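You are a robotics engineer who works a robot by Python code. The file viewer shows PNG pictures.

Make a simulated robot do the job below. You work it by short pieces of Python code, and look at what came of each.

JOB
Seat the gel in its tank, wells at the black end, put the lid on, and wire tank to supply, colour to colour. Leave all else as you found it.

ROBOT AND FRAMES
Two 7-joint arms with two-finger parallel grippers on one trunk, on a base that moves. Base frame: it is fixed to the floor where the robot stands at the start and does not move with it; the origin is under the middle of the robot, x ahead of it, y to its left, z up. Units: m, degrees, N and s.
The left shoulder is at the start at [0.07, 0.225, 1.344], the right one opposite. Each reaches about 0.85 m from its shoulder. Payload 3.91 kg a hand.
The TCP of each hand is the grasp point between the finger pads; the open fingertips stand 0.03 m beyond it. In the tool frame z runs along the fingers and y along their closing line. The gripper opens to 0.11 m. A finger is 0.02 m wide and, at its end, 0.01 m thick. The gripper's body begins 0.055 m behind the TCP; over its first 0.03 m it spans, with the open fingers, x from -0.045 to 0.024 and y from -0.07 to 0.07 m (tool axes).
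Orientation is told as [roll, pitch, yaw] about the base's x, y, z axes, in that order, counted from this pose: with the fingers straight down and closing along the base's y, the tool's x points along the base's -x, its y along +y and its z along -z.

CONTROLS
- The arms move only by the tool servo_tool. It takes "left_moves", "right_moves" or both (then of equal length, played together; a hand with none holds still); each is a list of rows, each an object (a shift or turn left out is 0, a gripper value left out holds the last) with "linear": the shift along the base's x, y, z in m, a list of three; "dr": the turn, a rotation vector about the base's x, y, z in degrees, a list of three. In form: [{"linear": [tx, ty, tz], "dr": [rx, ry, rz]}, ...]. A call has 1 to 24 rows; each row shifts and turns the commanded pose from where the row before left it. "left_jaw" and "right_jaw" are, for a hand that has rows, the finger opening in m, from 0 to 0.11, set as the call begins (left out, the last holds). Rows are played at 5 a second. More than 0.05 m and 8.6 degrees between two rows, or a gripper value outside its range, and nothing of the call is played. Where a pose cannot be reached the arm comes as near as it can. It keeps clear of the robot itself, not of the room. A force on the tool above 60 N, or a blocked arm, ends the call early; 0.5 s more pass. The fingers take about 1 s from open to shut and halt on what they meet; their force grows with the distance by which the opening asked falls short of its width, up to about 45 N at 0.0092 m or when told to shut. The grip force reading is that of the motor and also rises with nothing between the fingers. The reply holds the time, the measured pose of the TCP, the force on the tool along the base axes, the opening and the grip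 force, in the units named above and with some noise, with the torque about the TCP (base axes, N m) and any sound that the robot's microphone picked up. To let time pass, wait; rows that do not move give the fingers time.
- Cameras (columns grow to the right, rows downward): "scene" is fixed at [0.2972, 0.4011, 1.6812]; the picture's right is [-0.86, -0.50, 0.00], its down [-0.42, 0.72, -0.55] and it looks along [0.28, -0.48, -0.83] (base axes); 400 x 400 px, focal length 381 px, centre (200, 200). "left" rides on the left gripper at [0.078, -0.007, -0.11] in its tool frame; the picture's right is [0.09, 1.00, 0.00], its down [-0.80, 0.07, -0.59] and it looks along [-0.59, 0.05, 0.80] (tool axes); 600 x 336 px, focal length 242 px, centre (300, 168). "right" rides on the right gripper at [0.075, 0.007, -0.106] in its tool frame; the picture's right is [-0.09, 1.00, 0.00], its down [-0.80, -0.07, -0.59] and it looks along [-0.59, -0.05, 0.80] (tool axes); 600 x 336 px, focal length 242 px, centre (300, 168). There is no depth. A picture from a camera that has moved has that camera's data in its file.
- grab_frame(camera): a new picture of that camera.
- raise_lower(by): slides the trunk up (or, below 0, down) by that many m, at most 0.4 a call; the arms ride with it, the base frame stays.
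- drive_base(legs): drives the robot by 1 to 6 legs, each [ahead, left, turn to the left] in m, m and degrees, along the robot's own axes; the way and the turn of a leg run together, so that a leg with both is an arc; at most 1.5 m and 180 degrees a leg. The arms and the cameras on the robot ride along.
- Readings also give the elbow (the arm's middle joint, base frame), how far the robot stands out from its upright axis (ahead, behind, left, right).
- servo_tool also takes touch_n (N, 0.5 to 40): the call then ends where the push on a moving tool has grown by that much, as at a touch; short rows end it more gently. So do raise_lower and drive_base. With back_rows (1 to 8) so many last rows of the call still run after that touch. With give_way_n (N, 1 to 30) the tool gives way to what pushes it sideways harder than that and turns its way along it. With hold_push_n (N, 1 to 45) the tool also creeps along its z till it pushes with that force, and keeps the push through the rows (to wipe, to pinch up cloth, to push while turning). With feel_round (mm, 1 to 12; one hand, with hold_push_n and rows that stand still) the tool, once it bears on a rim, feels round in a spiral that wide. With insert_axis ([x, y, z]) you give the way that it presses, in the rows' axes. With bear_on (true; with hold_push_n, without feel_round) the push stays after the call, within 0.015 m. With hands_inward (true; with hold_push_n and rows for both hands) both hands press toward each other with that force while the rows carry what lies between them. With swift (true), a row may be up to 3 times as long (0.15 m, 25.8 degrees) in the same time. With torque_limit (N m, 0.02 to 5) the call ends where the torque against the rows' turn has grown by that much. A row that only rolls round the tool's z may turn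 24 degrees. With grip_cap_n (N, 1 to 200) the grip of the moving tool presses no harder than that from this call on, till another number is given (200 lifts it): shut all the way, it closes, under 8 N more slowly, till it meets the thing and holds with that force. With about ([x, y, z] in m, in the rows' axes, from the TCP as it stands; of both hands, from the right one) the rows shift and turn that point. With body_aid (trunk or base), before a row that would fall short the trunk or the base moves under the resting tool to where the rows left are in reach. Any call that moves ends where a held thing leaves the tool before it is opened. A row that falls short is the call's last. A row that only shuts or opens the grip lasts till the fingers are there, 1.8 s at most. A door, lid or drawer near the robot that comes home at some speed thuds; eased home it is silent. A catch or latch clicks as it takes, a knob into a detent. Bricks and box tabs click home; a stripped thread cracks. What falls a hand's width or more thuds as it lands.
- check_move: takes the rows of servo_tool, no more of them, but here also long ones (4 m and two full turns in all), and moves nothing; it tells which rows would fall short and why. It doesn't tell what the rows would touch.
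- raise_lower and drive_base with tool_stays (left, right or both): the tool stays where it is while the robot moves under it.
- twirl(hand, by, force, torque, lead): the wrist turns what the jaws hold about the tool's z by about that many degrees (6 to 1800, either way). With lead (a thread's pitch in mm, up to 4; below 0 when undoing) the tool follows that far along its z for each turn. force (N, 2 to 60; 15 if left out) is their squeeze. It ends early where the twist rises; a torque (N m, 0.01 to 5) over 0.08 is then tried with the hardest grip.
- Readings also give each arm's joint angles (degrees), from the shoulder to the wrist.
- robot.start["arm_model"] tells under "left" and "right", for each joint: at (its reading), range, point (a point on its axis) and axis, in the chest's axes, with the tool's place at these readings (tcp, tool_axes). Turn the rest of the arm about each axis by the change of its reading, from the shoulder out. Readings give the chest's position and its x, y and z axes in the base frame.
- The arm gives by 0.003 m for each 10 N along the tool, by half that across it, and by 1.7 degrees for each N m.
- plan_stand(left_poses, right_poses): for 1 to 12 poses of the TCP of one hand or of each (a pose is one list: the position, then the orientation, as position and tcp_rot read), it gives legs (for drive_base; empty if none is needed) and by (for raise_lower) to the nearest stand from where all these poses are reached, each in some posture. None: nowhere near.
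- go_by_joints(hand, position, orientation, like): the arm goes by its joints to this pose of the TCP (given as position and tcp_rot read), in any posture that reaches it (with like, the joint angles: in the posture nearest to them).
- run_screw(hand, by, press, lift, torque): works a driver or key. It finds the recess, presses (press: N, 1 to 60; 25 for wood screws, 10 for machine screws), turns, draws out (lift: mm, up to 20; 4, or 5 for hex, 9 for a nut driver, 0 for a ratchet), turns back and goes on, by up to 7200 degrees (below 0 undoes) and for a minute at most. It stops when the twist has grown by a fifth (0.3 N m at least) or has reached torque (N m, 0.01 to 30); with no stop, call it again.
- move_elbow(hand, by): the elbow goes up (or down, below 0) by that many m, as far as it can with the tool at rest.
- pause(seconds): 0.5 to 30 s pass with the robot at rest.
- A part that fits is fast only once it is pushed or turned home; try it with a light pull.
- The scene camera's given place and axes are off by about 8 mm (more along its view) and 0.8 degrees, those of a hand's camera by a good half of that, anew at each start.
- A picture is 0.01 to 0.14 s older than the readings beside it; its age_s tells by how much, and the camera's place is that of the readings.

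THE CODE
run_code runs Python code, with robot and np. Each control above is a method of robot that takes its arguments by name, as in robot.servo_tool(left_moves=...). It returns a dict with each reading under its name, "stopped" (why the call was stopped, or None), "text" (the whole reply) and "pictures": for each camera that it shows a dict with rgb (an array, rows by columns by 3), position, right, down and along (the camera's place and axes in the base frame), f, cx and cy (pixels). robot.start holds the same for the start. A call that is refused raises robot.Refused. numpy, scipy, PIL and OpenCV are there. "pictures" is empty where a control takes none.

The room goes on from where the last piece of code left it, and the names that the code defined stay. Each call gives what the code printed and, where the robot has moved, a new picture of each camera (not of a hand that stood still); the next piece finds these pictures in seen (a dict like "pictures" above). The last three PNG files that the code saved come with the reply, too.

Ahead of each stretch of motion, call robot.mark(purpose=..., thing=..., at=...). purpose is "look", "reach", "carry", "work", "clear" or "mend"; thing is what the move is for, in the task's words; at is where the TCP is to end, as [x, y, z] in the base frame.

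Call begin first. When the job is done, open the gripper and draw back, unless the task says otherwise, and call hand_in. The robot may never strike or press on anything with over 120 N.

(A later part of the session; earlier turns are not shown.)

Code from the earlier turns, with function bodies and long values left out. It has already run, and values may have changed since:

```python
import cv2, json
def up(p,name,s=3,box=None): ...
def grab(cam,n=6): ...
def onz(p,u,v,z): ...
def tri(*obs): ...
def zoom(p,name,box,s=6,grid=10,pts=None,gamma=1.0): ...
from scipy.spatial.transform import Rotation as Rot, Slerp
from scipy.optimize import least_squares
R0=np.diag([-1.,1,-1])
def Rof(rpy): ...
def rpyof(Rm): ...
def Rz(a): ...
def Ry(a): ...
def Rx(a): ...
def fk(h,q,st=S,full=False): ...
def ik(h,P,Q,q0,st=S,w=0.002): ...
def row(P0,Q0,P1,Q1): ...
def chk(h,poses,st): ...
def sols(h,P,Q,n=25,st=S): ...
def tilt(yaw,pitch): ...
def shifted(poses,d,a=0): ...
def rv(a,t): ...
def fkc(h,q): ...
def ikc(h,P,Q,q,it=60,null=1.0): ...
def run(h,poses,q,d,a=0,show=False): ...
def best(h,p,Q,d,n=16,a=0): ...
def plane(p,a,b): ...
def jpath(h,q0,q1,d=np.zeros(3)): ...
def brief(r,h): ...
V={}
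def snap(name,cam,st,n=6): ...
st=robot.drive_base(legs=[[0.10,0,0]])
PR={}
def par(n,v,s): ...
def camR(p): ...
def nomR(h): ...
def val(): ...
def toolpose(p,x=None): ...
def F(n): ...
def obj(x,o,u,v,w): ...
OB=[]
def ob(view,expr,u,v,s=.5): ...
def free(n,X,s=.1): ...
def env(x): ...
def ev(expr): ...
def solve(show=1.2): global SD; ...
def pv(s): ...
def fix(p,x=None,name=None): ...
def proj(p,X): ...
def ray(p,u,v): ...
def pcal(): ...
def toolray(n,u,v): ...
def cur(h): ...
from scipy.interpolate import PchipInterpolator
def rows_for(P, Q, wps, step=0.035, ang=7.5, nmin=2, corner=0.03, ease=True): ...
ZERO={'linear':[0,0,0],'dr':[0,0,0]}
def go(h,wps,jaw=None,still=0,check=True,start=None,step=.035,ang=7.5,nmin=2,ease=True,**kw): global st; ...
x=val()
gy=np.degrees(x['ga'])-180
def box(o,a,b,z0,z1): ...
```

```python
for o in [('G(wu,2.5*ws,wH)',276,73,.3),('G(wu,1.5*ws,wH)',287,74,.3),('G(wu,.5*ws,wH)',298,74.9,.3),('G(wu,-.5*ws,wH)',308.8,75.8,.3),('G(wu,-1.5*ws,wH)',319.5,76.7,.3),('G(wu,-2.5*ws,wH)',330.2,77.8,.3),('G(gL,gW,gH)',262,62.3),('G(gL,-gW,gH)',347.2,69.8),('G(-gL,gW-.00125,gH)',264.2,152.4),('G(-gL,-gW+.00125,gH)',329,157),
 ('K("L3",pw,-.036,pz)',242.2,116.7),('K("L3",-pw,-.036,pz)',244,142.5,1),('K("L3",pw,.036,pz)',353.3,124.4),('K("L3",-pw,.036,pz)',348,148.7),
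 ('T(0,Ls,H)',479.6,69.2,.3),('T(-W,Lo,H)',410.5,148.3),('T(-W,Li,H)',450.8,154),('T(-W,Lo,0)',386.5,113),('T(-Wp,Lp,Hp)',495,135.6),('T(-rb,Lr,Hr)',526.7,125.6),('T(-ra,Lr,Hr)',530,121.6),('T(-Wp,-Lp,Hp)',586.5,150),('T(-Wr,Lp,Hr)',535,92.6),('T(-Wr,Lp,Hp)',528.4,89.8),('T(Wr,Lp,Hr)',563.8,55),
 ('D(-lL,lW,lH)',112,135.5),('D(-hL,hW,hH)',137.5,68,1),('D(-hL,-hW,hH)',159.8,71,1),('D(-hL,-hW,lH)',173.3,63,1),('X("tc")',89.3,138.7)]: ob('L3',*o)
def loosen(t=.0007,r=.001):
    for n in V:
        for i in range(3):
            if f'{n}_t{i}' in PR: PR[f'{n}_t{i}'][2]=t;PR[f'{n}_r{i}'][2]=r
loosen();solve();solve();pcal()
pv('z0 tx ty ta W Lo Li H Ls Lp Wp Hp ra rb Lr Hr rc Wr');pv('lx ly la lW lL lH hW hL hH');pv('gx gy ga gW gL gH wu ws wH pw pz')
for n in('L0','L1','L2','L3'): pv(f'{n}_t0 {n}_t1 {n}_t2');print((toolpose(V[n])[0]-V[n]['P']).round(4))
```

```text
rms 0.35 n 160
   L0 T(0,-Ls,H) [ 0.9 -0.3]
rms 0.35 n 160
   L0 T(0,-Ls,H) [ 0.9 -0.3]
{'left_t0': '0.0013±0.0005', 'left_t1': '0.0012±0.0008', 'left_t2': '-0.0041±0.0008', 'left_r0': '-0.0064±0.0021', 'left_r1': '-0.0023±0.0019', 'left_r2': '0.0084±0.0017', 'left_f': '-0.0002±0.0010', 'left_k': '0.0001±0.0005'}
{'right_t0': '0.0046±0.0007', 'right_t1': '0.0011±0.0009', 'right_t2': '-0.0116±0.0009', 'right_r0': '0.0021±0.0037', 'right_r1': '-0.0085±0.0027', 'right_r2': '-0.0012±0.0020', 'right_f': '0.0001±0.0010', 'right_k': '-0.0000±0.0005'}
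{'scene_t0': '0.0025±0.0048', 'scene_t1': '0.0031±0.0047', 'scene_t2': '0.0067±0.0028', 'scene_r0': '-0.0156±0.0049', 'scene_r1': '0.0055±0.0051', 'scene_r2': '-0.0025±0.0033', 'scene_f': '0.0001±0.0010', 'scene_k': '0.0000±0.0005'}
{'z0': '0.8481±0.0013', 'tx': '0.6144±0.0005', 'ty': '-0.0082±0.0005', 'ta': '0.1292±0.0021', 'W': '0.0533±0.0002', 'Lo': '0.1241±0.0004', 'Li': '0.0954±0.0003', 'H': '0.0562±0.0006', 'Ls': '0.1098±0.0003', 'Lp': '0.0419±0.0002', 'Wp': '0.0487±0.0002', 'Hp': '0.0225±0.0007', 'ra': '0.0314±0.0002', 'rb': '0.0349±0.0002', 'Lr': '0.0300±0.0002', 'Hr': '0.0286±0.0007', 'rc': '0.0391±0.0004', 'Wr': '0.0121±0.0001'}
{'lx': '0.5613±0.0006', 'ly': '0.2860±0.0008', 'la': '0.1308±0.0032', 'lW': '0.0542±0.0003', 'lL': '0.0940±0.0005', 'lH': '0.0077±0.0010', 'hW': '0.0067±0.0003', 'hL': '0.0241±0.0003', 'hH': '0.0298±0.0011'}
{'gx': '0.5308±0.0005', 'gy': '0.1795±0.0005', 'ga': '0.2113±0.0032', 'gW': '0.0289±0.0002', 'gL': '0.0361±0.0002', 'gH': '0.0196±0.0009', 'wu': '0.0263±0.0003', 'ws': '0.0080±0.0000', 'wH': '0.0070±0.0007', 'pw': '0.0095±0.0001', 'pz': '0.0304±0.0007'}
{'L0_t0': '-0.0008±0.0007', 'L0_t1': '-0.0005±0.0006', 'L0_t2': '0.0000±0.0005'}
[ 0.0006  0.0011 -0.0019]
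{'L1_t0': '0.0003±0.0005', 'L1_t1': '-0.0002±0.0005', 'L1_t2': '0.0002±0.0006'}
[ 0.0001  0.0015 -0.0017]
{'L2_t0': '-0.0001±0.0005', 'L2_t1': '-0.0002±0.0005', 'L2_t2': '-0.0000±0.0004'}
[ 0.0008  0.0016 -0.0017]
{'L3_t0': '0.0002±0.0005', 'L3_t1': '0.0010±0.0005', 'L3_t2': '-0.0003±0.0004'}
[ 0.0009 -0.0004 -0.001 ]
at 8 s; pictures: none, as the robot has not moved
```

```python
def true_tool(n):
    x=val();P,Q=toolpose(V[n])
    if f'{n}_t0' in x:
        o=np.array(V[n]['position']);r=Rot.from_rotvec([x[f'{n}_r{i}'] for i in range(3)]).as_matrix()
        return o+[x[f'{n}_t{i}'] for i in range(3)]+r@(P-o),r@Q
    return P,Q
x=val();gy=np.degrees(x['ga'])-180
Pg=np.array([x['gx'],x['gy'],x['z0']+.0105+x['pz']])
robot.mark(purpose='reach',thing='gel tray',at=Pg.tolist())
go('left',[(Pg,tilt(gy,0))],start=true_tool('L3'),step=.02)
st=robot.servo_tool(left_moves=[ZERO],left_jaw=0.0,grip_cap_n=14);brief(st,'left')
snap('L4','left',st)
zoom(V['L4'],'a.png',(200,40,400,200),7,pts=proj(F('L4'),box('g',x['gL'],x['gW'],0,x['gH'])))
```

```text
left stopped: None | pos [0.5303, 0.1789, 0.8889] rot [0.3, 0.0, -167.8] F [0.3, -0.6, 0.1] T [-0.03, -0.03, 0.01] w 0.0719 g 0.0 q [87.5, 36.7, -123.6, 99.4, -55.0, -7.6, -16.9]
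    left joints allow a turn about the tool's z of : [160.0, -200.0]
  rows 3 now [0.5314 0.1794 0.8899] [ 2.1000e-01  4.0000e-02 -1.6779e+02] err mm [ 0.6 -0.1  1. ] deg [-0.2  -0.08  0.1 ]
left stopped: None | pos [0.5287, 0.1788, 0.8915] rot [0.2, -0.1, -167.8] F [-0.2, 0.2, 1.8] T [-0.08, -0.02, 0.0] w 0.0575 g 11.5 q [87.6, 36.6, -123.6, 99.3, -55.3, -7.4, -16.8]
    left_mean force : [-0.19, -0.03, 0.5]
    right_mean force : [-0.14, -0.12, 0.09]
    left joints allow a turn about the tool's z of : [160.0, -200.0]
at 11 s; pictures: scene, left, a.png
```

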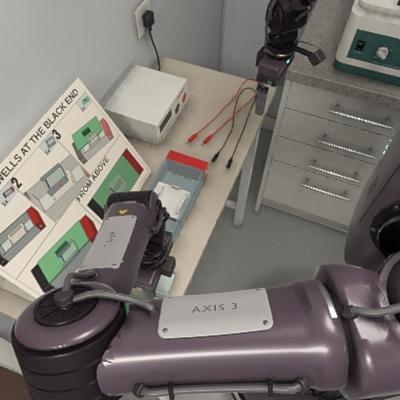

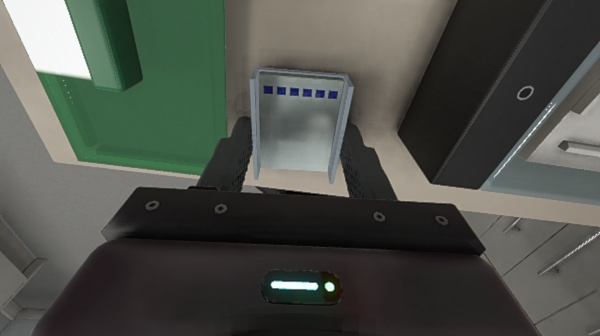

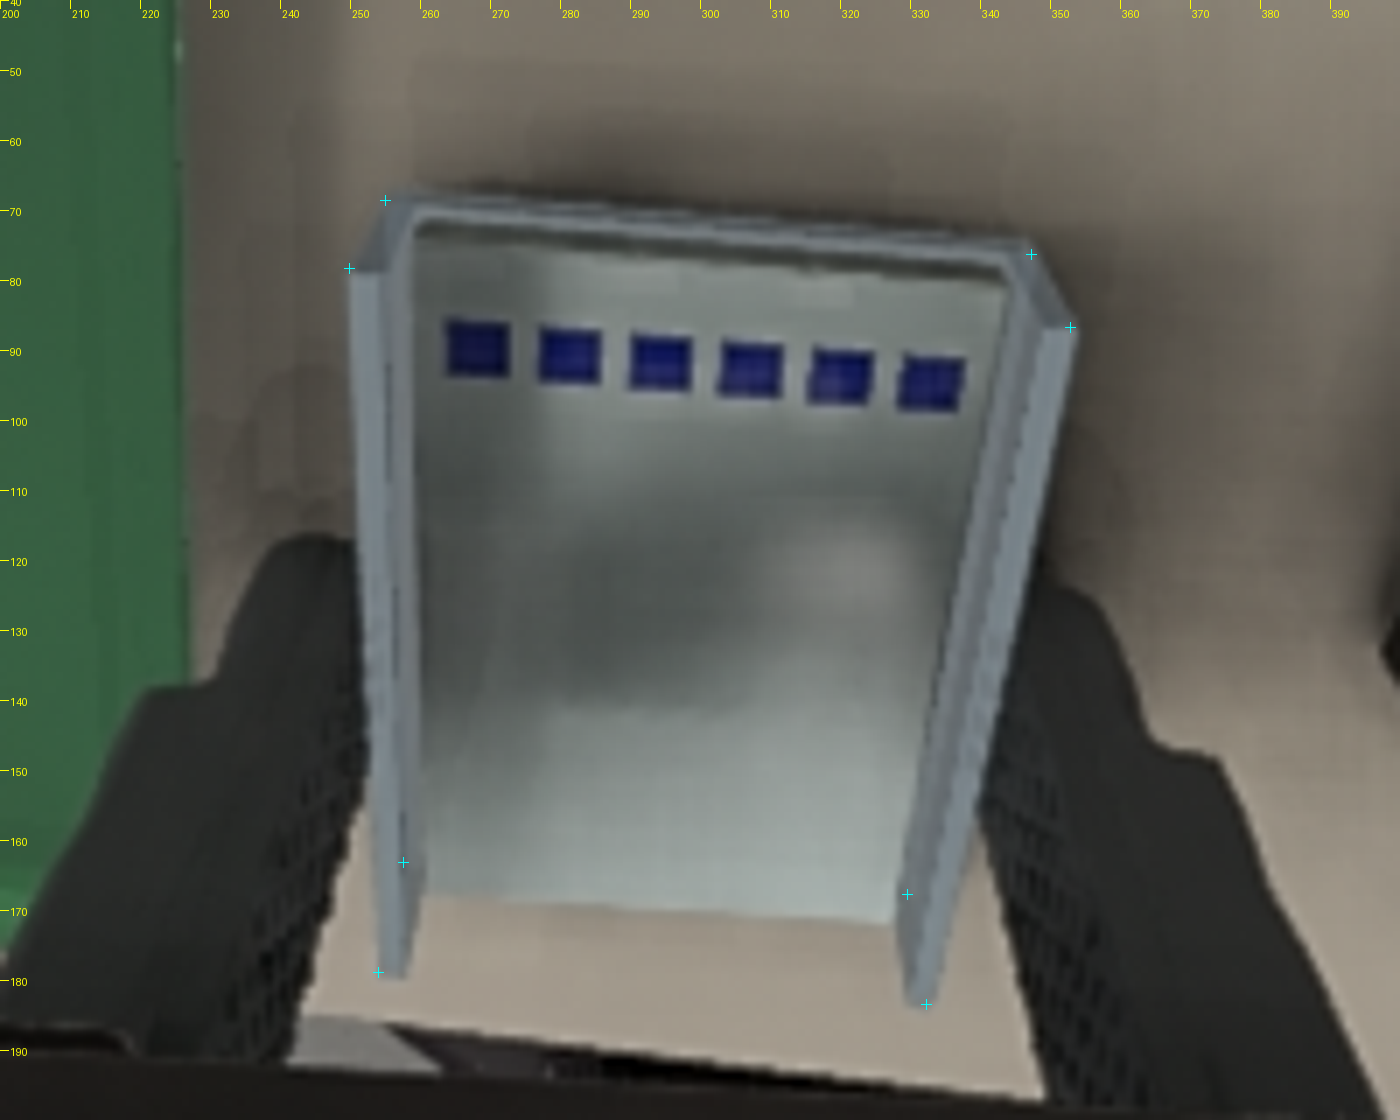

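```python
def pnp(n,pts,uv,P0,Q0,prior=(.003,.03)):
    # pose of a held thing in the tool frame
    P,Q=toolpose(V[n]);c=fix(V[n]);pts=np.array(pts);uv=np.array(uv)
    def f(z):
        r=Rot.from_rotvec(z[3:]).as_matrix()@Q0;X=(pts@r.T+P0+z[:3])@Q.T+P
        return np.r_[(proj(c,X)-uv).ravel()/.4,z[:3]/prior[0],z[3:]/prior[1]]
    s=least_squares(f,np.zeros(6),x_scale=.001);print('pnp px',np.abs(s.fun[:-6]*.4).max().round(2))
    return P0+s.x[:3],Rot.from_rotvec(s.x[3:]).as_matrix()@Q0
x=val();P,Q=toolpose(V['L4'])
GP=[[x['wu'],k*x['ws'],x['wH']] for k in(2.5,1.5,.5,-.5,-1.5,-2.5)]+[[x['gL'],x['gW'],x['gH']],[x['gL'],-x['gW'],x['gH']],[-x['gL'],x['gW']-.00125,x['gH']],[-x['gL'],-x['gW']+.00125,x['gH']]]
uv=[(268.3,89.7),(281.4,90.8),(294.3,91.8),(307.2,92.9),(320,93.8),(333,94.8),(250,78.5),(354,87),(256,179.7),(331.6,184.2)]
gp,gq=pnp('L4',GP,uv,Q.T@(obj(x,'g',0,0,0)-P),Q.T@Rz(np.degrees(x['ga'])),(.001,.006))
print(gp.round(4),np.degrees(Rot.from_matrix(gq@R0.T@Rz(180)).as_rotvec()).round(2))
Qt=Rz(np.degrees(x['ta'])+90)@gq.T;seat=obj(x,'t',0,0,x['Hp']);Pt=seat-Qt@gp
print(Pt.round(4),rpyof(Qt).round(2))
robot.mark(purpose='carry',thing='gel tray',at=Pt.tolist())
up_=np.array([0,0,1.])
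go('left',[(P+[0,0,.045],Q),(P+[.012,-.025,.09],Rz(14)@Q),(Pt+[-.008,.02,.072],Rz(-6)@Qt),(Pt+[0,0,.042],Qt)],step=.03,ang=7)
snap('L5','left',st)
def tankpts(): return [ev(f'T({a}*{u},{b}*{v},{w})') for a in(-1,1) for b in(-1,1) for u,v,w in(('W','Lo','H'),('W','Li','H'),('Wp','Lp','Hp'),('ra','Lr','Hr'),('rb','Lr','Hr'),('Wr','Lp','Hr'))]+[ev('T(0,Ls,H)'),ev('T(0,-Ls,H)')]
zoom(V['L5'],'a.png',(190,0,410,200),6,pts=proj(F('L5'),tankpts()))
```

```text
pnp px 0.29
[0.0004 0.0001 0.0416] [0.06 0.07 0.03]
[ 0.6143 -0.0086  0.9121] [ 6.000e-02 -7.000e-02 -8.257e+01]
left stopped: stopped in row 11 (left hand): the held thing left the tool; the commanded pose is now the measured one | pos [0.5708, 0.0914, 0.9836] rot [0.0, -0.1, -124.1] F [-0.6, 0.1, 0.1] T [-0.03, 0.0, 0.0] w 0.0485 g 0.0 q [89.9, 25.4, -108.0, 93.6, -71.8, -1.3, 34.0]
    left joints allow a turn about the tool's z of : [220.0, -140.0]
    stopped in row 11 (left hand) : the held thing left the tool; the commanded pose is now the measured one
  rows 16 now [0.571  0.0897 0.9829] [-9.0000e-02 -1.9000e-01 -1.2402e+02] err mm [-43.3  98.3  28.8] deg [ -0.08   0.17 -41.45]
at 15 s; pictures: scene, left, a.png
```

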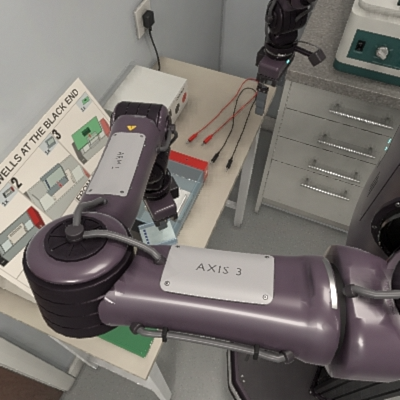

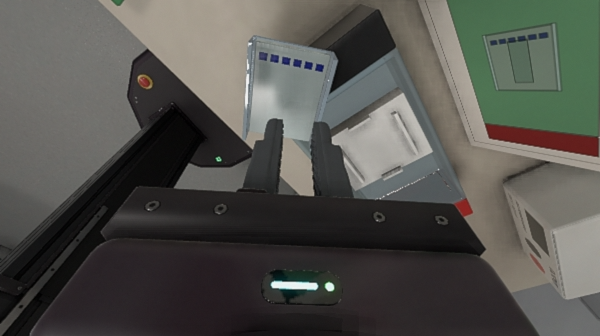

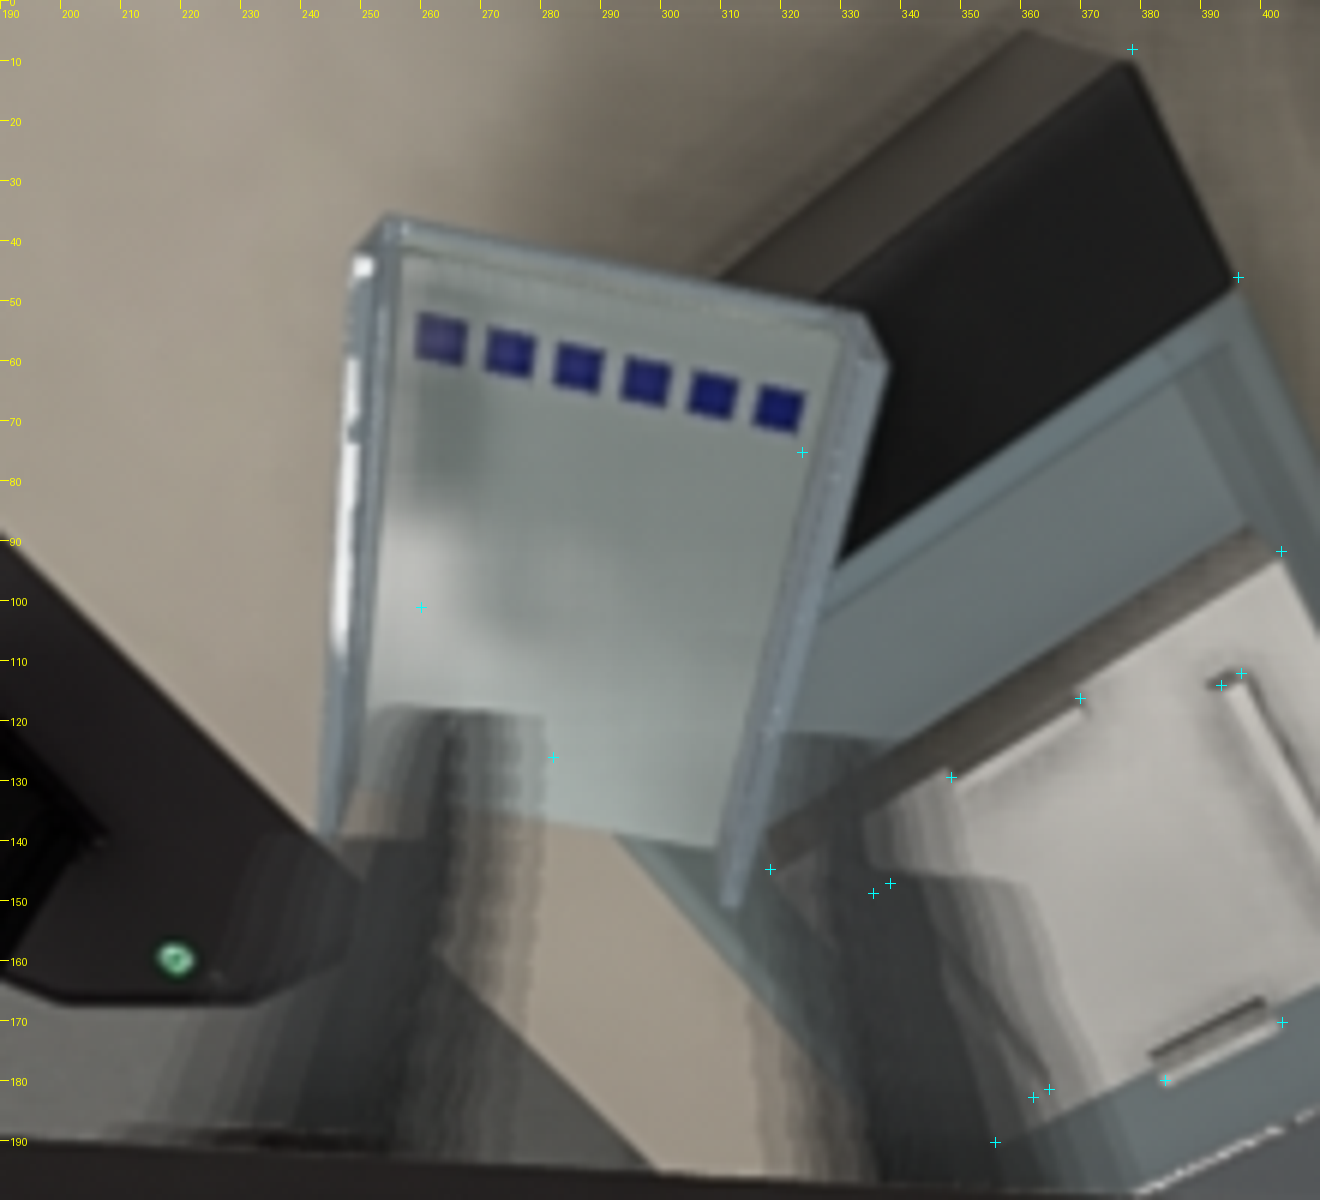

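```python
st=robot.pause(seconds=.5);brief(st,'left')
snap('L6','left',st);snap('S6','scene',st)
zoom(V['L6'],'a.png',(220,0,440,200),6,pts=proj(F('L6'),tankpts()))
zoom(V['S6'],'b.png',(120,180,210,270),12)
```

```text
left stopped: None | pos [0.5704, 0.0899, 0.9849] rot [-0.3, 0.0, -123.9] F [0.0, 0.5, 0.7] T [-0.01, 0.01, -0.01] w 0.0001 g 34.5 q [89.9, 25.2, -107.9, 93.3, -72.1, -1.3, 34.0]
    left_mean force : [0.36, 0.23, -0.1]
    right_mean force : [0.19, 0.2, 0.11]
at 16 s; pictures: scene, left, a.png, b.png
```

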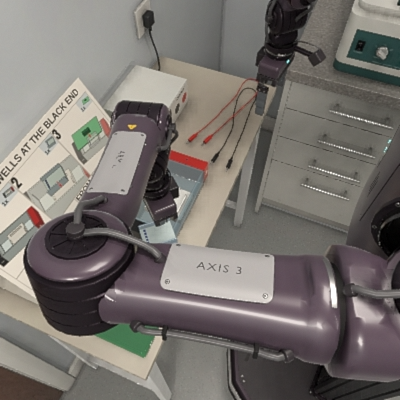

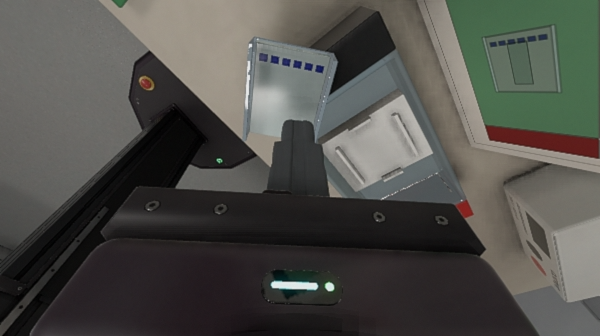

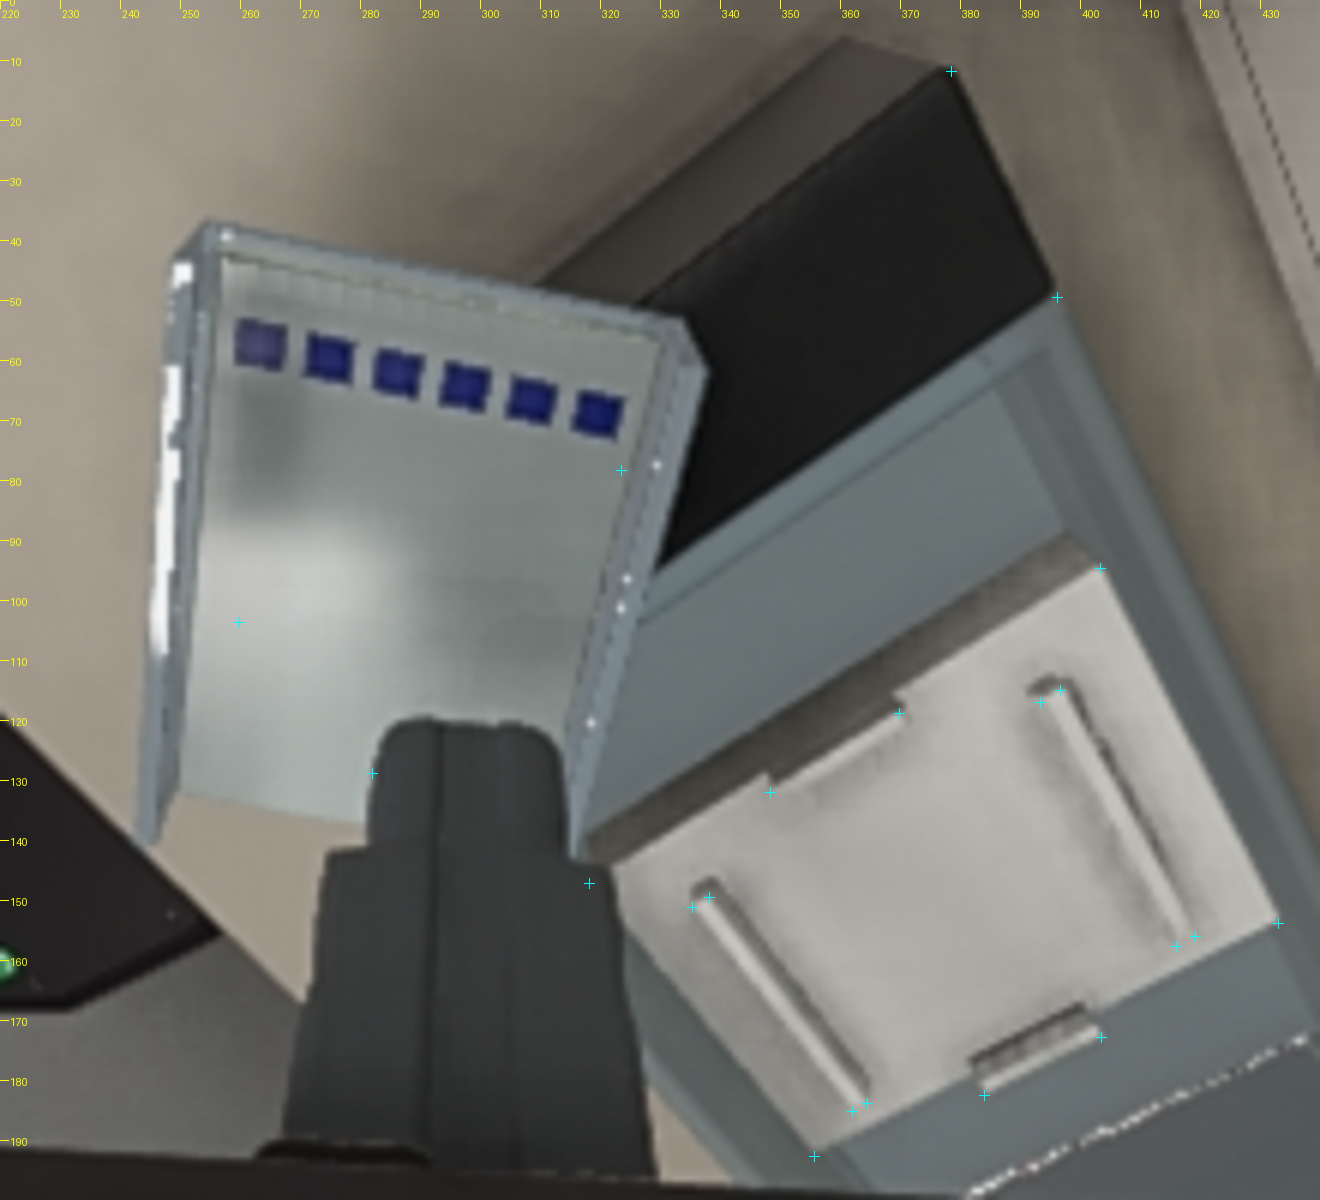

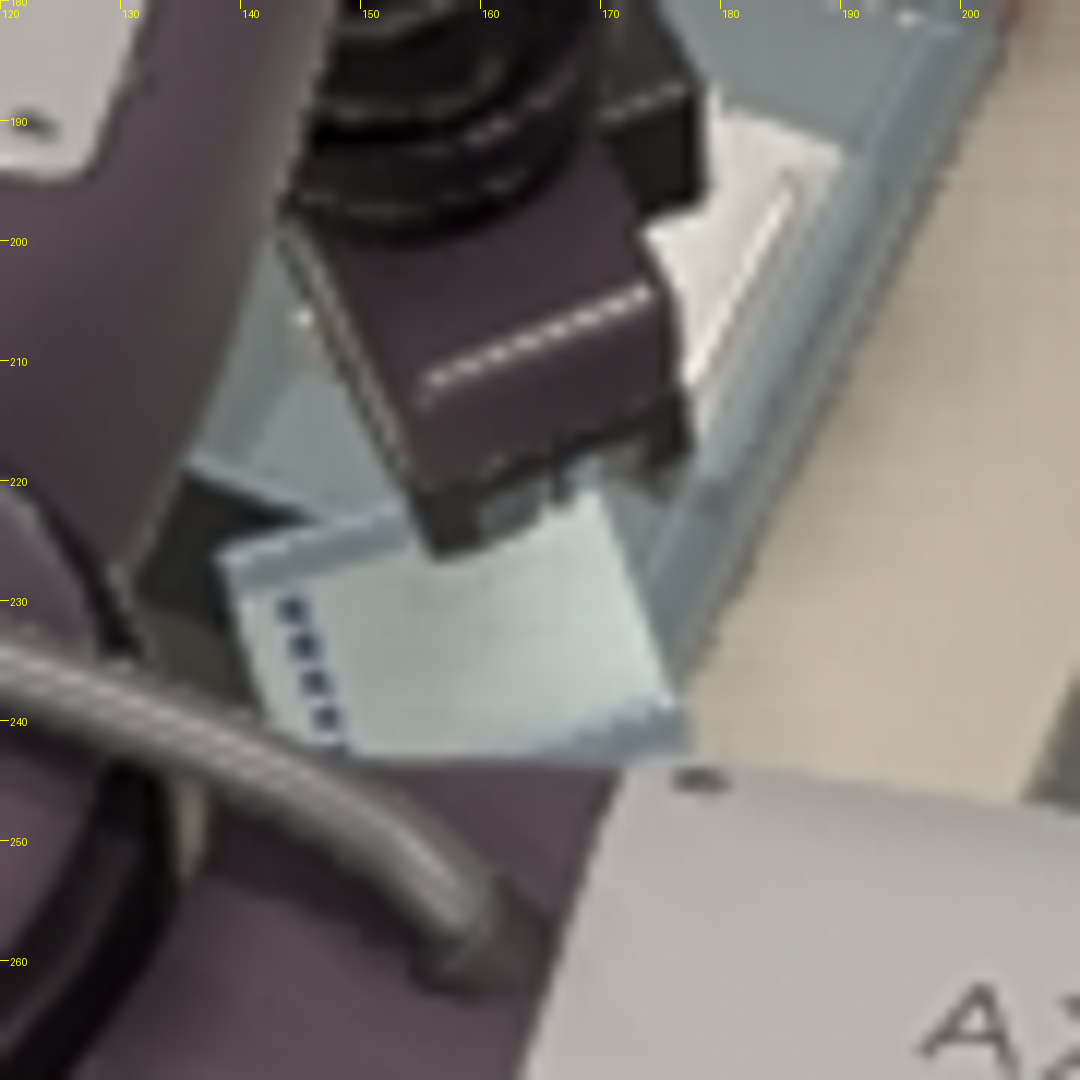

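```python
x=val()
for n,v in dict(kx=.575,ky=.105,ka=np.radians(50),kz=x['H']).items(): par(n,v,.1)
for o in [(f'O("k",wu,{k}*ws,kz+wH)',u,v,.3) for k,(u,v) in zip((2.5,1.5,.5,-.5,-1.5,-2.5),[(263.4,57.4),(274.9,59.7),(286.2,62.1),(297.5,64.4),(308.5,66.8),(319.6,69.1)])]+[('O("k",gL,gW,kz+gH)',248.8,43.2),('O("k",gL,-gW,kz+gH)',338.2,61.7),('O("k",-gL,gW-.00125,kz+gH)',244.7,140.6),('O("k",gL,gW,kz)',254.7,36.3,1),('O("k",gL,-gW,kz)',334,53,1),
 ('T(W,Lo,H)',378.7,10.6),('T(W,Lo,0)',361,6),('T(W,Li,H)',396,48.3),('T(Wp,Lp,Hp)',403.5,94),('T(Wp,-Lp,Hp)',433,153.2),('T(-Wp,-Lp,Hp)',356.2,191.6),('T(-Wr,Lp,Hr)',348.6,131.6),('T(-Wr,-Lp,Hr)',384.3,181.6),('T(Wr,-Lp,Hr)',403.4,172),('T(ra,Lr,Hr)',393.5,116.3),('T(rb,Lr,Hr)',397,114.3),('T(-rb,Lr,Hr)',335.6,150.4),('T(-ra,Lr,Hr)',338.7,148.6),('K("L6",pw,0,pz)',294,120)]: ob('L6',*o)
loosen();solve();pv('kx ky ka kz H z0 tx ty ta L6_t0 L6_t1 L6_t2')
x=val();print(np.degrees(x['ka']),Rz(-np.degrees(x['ta']))@(obj(x,'k',0,0,0)-obj(x,'t',0,0,0)))
for s in(-1,1):
    print([ (Rz(-np.degrees(x['ta']))@(obj(x,'k',a,s*b,0)-obj(x,'t',0,0,0)))[:2].round(3).tolist() for a in(-.01,.01) for b in(.029,.046)])
for u,v in[(281.5,130),(314,130),(274.3,142),(321.8,145),(267.5,185),(328.5,190)]:
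    o,d=toolray('L6',u,v);print((o+d*(.0095-o[0])/d[0]).round(4))
```

```text
rms 0.42 n 185
   L0 T(0,-Ls,H) [ 1.  -0.3]
   L6 K("L6",pw,0,pz) [4.4 0.5]
{'kx': '0.5686±0.0005', 'ky': '0.1039±0.0005', 'ka': '0.8647±0.0044', 'kz': '0.0596±0.0010', 'H': '0.0566±0.0006', 'z0': '0.8475±0.0013', 'tx': '0.6144±0.0005', 'ty': '-0.0082±0.0005', 'ta': '0.1293±0.0021', 'L6_t0': '-0.0003±0.0005', 'L6_t1': '-0.0002±0.0005', 'L6_t2': '0.0005±0.0005'}
49.54541313438558 [-0.03095806  0.11709074  0.        ]
[[-0.019, 0.089], [-0.008, 0.076], [-0.004, 0.102], [0.007, 0.09]]
[[-0.058, 0.132], [-0.069, 0.144], [-0.043, 0.145], [-0.054, 0.158]]
[ 0.0095 -0.0102  0.0158]
[0.0095 0.0096 0.0187]
[ 0.0095 -0.0133  0.0014]
[0.0095 0.0131 0.0016]
[ 0.0095 -0.0133 -0.0348]
[ 0.0095  0.0131 -0.0358]
at 16 s; pictures: none, as the robot has not moved
```

```python
OB[:]=[o for o in OB if not o[1].startswith('K("L6"')]
x=val();ky=np.degrees(x['ka'])-180
Pk=np.array([x['kx'],x['ky'],x['z0']+x['kz']+.005+x['pz']])
robot.mark(purpose='mend',thing='gel tray',at=Pk.tolist())
go('left',[(Pk+[0,0,.028],tilt(ky,0))],jaw=.074,start=true_tool('L6'),nmin=5,grip_cap_n=200)
snap('L7','left',st)
zoom(V['L7'],'a.png',(220,0,440,200),6,pts=proj(F('L7'),tankpts()+box('k',x['gL'],x['gW'],x['kz'],x['kz']+x['gH'])))
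```

```text
left stopped: None | pos [0.5675, 0.1029, 0.9721] rot [0.4, -0.3, -130.3] F [0.1, 0.4, -0.3] T [0.03, -0.01, 0.02] w 0.0741 g 0.1 q [89.3, 27.5, -109.6, 94.6, -69.7, -2.3, 26.5]
    left joints allow a turn about the tool's z of : [210.0, -150.0]
  rows 5 now [0.5693 0.1024 0.97  ] [   0.24   -0.33 -130.25] err mm [ 0.7 -1.6 -0.6] deg [-0.41  0.03  0.2 ]
at 18 s; pictures: scene, left, a.png
```

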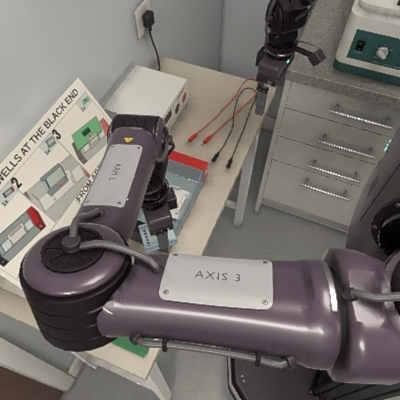

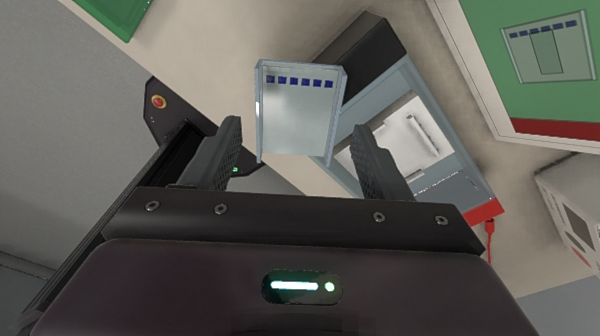

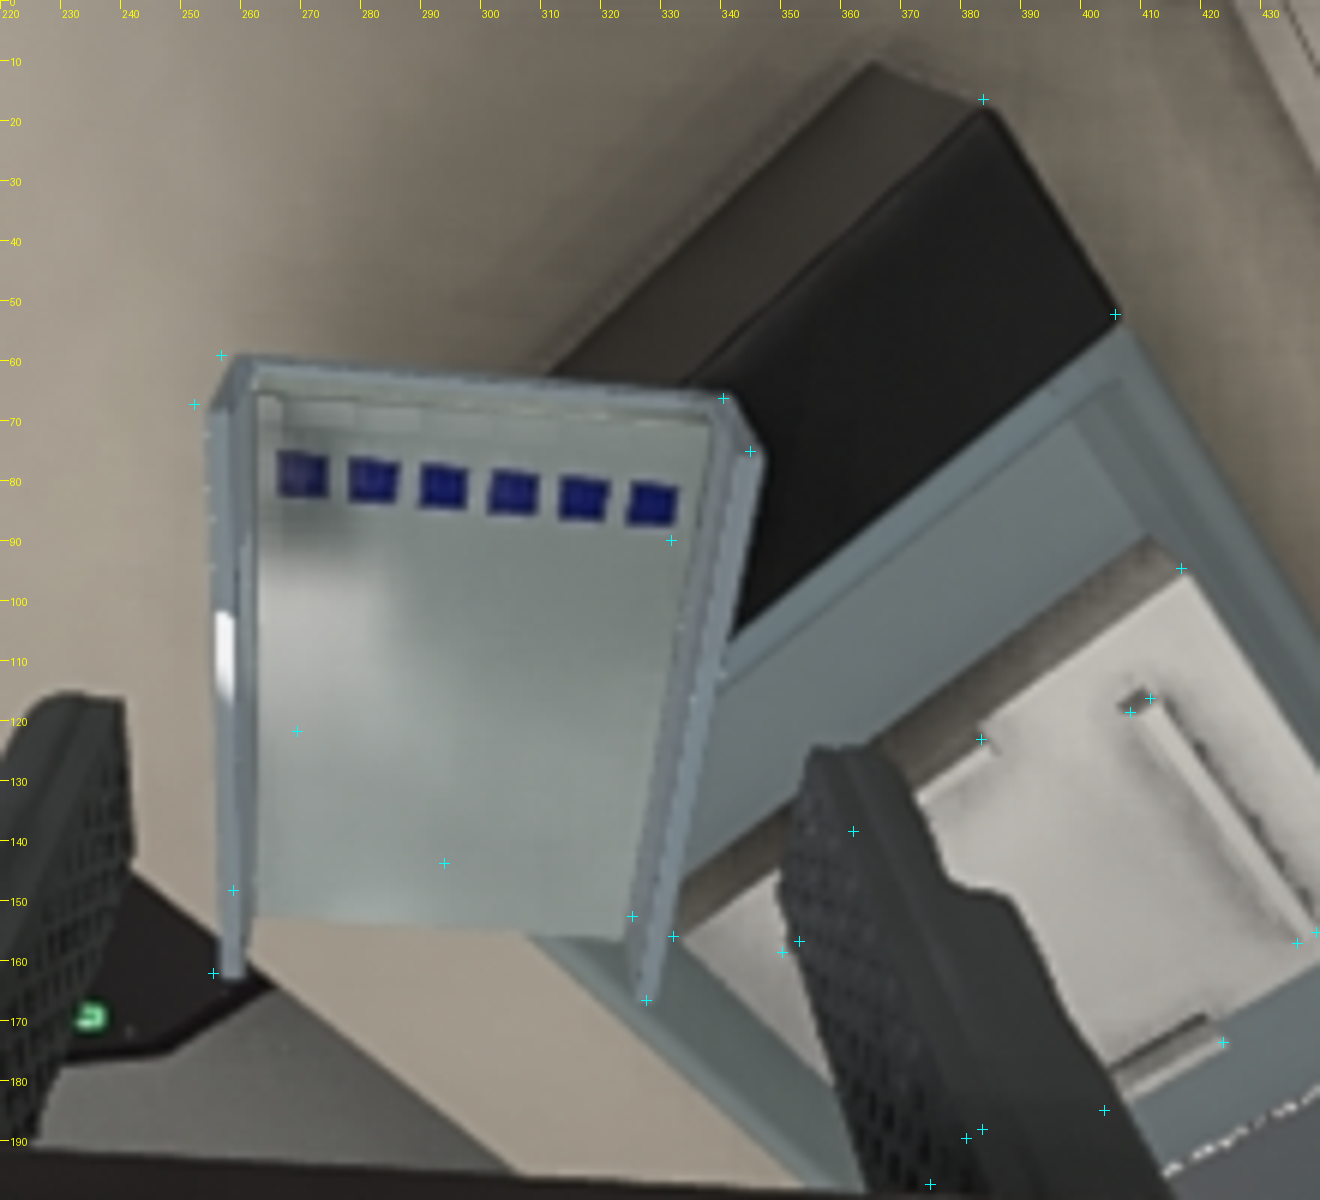

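```python
x=val();P,Q=toolpose(V['L7'])
uv=[(270.5,79),(282.3,80),(294,81),(305.6,82),(317.2,83),(328.6,84),(254.5,67.8),(348,75.8),(258.8,163),(327.6,167)]
gp7,gq7=pnp('L7',GP,uv,Q.T@(obj(x,'k',0,0,x['kz'])-P),Q.T@Rz(np.degrees(x['ka'])),(.003,.02))
Xw=P+Q@gp7;Rw=Q@gq7;print(gp7.round(4),Xw.round(4),Rot.from_matrix(Rw).as_euler('xyz',degrees=True).round(2))
yaw=Rot.from_matrix(Rw).as_euler('xyz',degrees=True)[2]-180
Pk=Xw+[0,0,.0045+x['pz']]
print(Pk,Pk[2]-x['pz']-x['z0']-x['H'])
go('left',[(Pk,tilt(yaw,0))],start=(P,Q),step=.015)
snap('L8','left',st)
zoom(V['L8'],'a.png',(200,40,400,200),7)
```

```text
pnp px 0.56
[ 0.0009 -0.0006  0.0617] [0.5693 0.103  0.9082] [ 0.61 -0.1  49.35]
[0.56933885 0.10304393 0.94311814] 0.008634032455793923
left stopped: None | pos [0.5681, 0.1056, 0.9455] rot [-0.1, 0.4, -130.8] F [0.2, 0.4, -0.1] T [-0.01, 0.02, -0.02] w 0.0741 g 0.2 q [86.7, 26.0, -111.1, 91.8, -67.7, -4.1, 24.9]
    left joints allow a turn about the tool's z of : [210.0, -150.0]
  rows 3 now [0.5689 0.1047 0.9455] [  -0.2     0.33 -130.77] err mm [-0.5  1.7  2.4] deg [ 0.38 -0.06 -0.12]
at 19 s; pictures: scene, left, a.png
```

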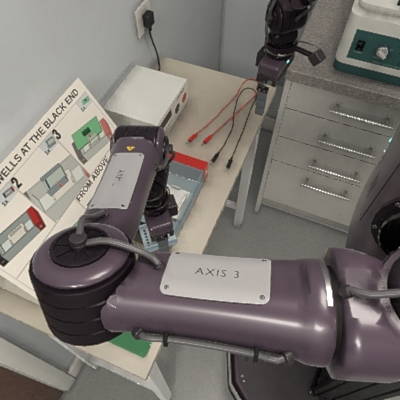

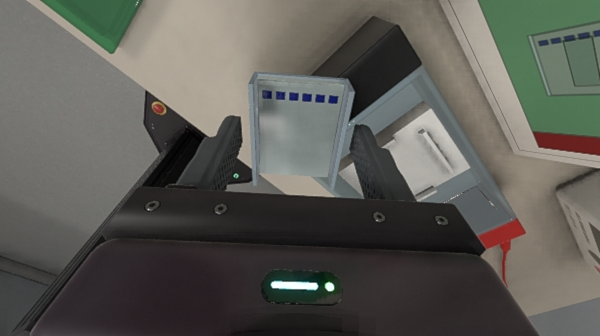

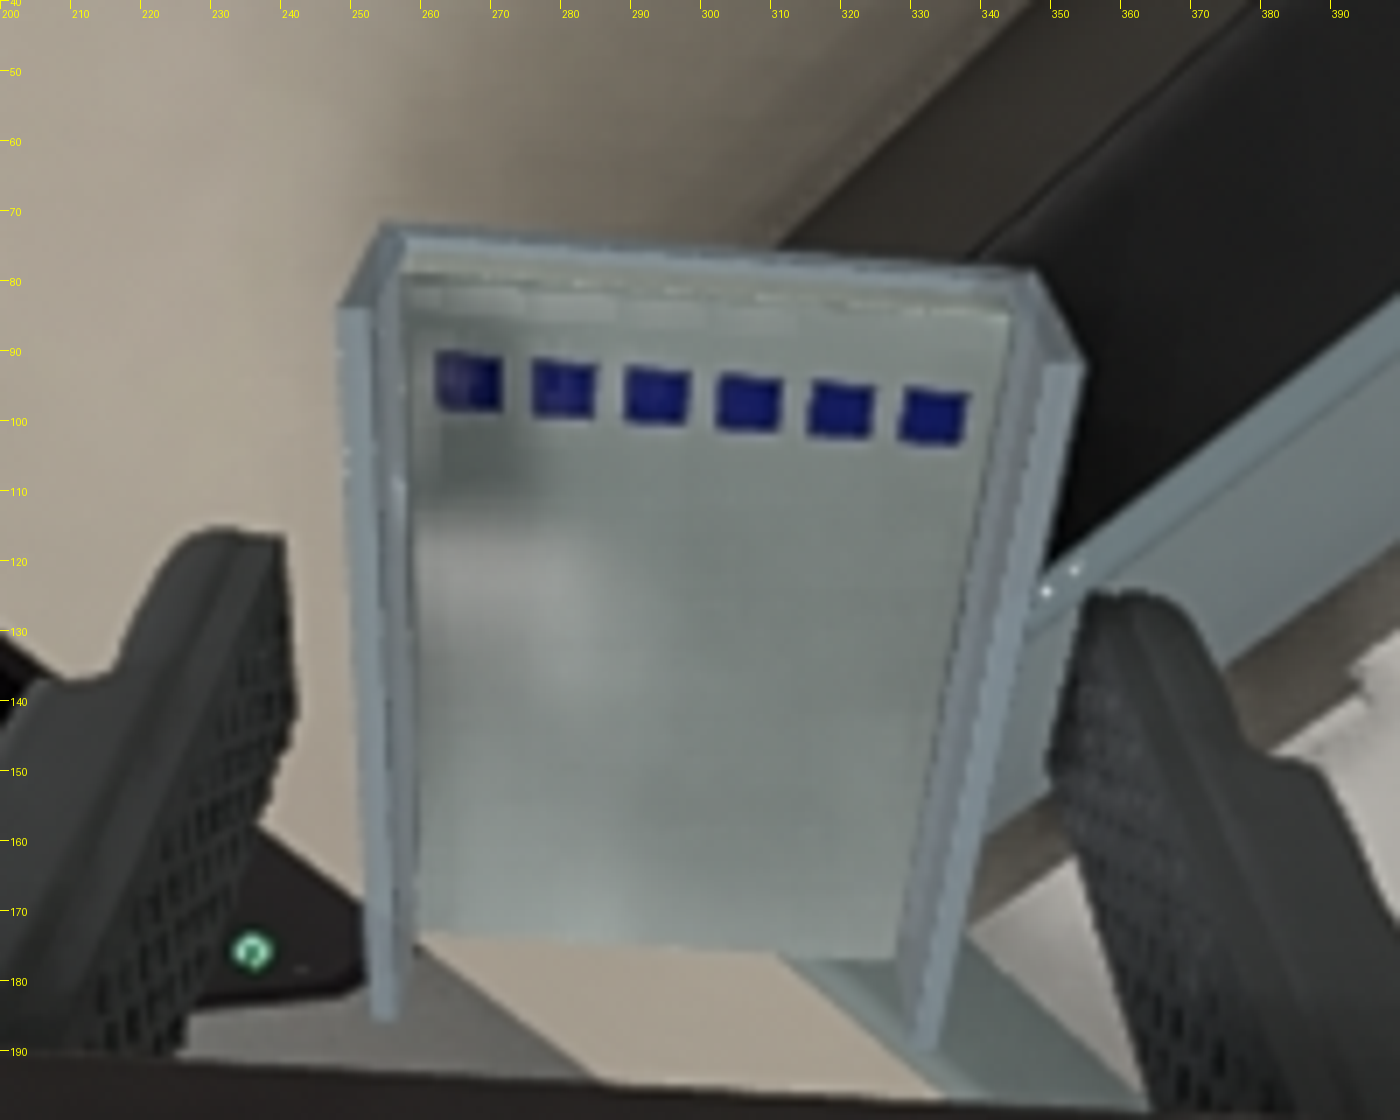

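```python
x=val();P,Q=toolpose(V['L8'])
uv=[(267,94.5),(280.6,95.6),(293.8,96.6),(307,97.6),(320,98.6),(333.2,99.6),(248,84),(355.2,91.8),(254.7,186),(332,190)]
gp8,gq8=pnp('L8',GP,uv,Q.T@(Xw-P),Q.T@Rw,(.003,.02))
print(gp8.round(4),(P+Q@gp8).round(4),Rot.from_matrix(Q@gq8).as_euler('xyz',degrees=True).round(2),'overlap',x['gH']-(gp8[2]-x['pz']))
for nm,(u,v),loc in(('bot far-out',(254.3,71.8),[x['gL'],x['gW']]),('bot far-in',(347.7,78.5),[x['gL'],-x['gW']])):
    o,d=toolray('L8',u,v);o=gq8.T@(o-gp8);d=gq8.T@d;print(nm,(o+d*(loc[0]-o[0])/d[0]).round(4))
```

```text
pnp px 0.25
[-0.0006 -0.0001  0.0359] [0.5685 0.1046 0.9096] [ 0.67 -0.41 49.27] overlap 0.014782745216458802
bot far-out [ 0.036   0.0288 -0.0034]
bot far-in [ 0.036  -0.0291 -0.0047]
at 19 s; pictures: none, as the robot has not moved
```

```python
CMD={'left':(Pk.copy(),tilt(yaw,0))}
def mv(h,wps,**kw):
    r=go(h,wps,start=CMD[h],**kw)
    if r is None: return None
    if r.get('stopped'): CMD[h]=cur(h)
    else: CMD[h]=(np.array(wps[-1][0],float),wps[-1][1])
    return r
robot.mark(purpose='mend',thing='gel tray',at=(Pk+[0,0,.012]).tolist())
st=robot.servo_tool(left_moves=[ZERO],left_jaw=0.0,grip_cap_n=30);brief(st,'left')
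snap('L9','left',st,3)
mv('left',[(Pk+[0,0,.014],CMD['left'][1])],nmin=3,still=2)
snap('L10','left',st)
def wells(n):
    a=V[n]['rgb'];m=((a[...,2]-a[...,0])>35)&(a[...,1]<75)
    k,lab,stt,cen=cv2.connectedComponentsWithStats(m.astype(np.uint8));c=[(cen[i]+.5).round(2).tolist() for i in range(1,k) if stt[i,4]>25 and 240<cen[i][0]<360];return sorted(c)
print(wells('L8'));print(wells('L9'));print(wells('L10'))
zoom(V['L10'],'a.png',(200,40,400,200),7)
```

```text
left stopped: None | pos [0.5678, 0.1056, 0.9452] rot [0.1, 0.1, -130.6] F [0.1, -0.1, 2.2] T [-0.01, -0.02, -0.01] w 0.057 g 26.1 q [86.6, 26.2, -111.0, 91.9, -67.6, -4.2, 24.8]
    left_mean force : [0.31, 0.03, 0.39]
    right_mean force : [-0.06, 0.25, 0.07]
    left joints allow a turn about the tool's z of : [210.0, -150.0]
left stopped: None | pos [0.5668, 0.1038, 0.9593] rot [0.0, 0.1, -130.6] F [-0.5, 0.0, -0.6] T [0.02, -0.01, -0.04] w 0.057 g 26.1 q [87.8, 26.7, -110.1, 93.2, -69.1, -3.4, 25.5]
    left_mean force : [0.04, 0.13, -0.21]
    right_mean force : [-0.35, 0.09, -0.02]
    left joints allow a turn about the tool's z of : [210.0, -150.0]
  rows 5 now [0.5681 0.1043 0.9577] [-1.900e-01  1.200e-01 -1.308e+02] err mm [-1.2  1.3  0.6] deg [ 0.22  0.06 -0.15]
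[[268.64, 95.0], [280.79, 95.48], [293.67, 96.65], [307.04, 97.61], [320.29, 98.5], [333.36, 99.52]]
[[280.93, 96.44], [294.0, 97.39], [307.25, 98.27], [320.31, 99.2], [333.38, 100.16]]
[[280.93, 96.44], [294.06, 97.45], [307.19, 98.33], [320.31, 99.2], [333.4, 100.03]]
at 22 s; pictures: scene, left, a.png
```

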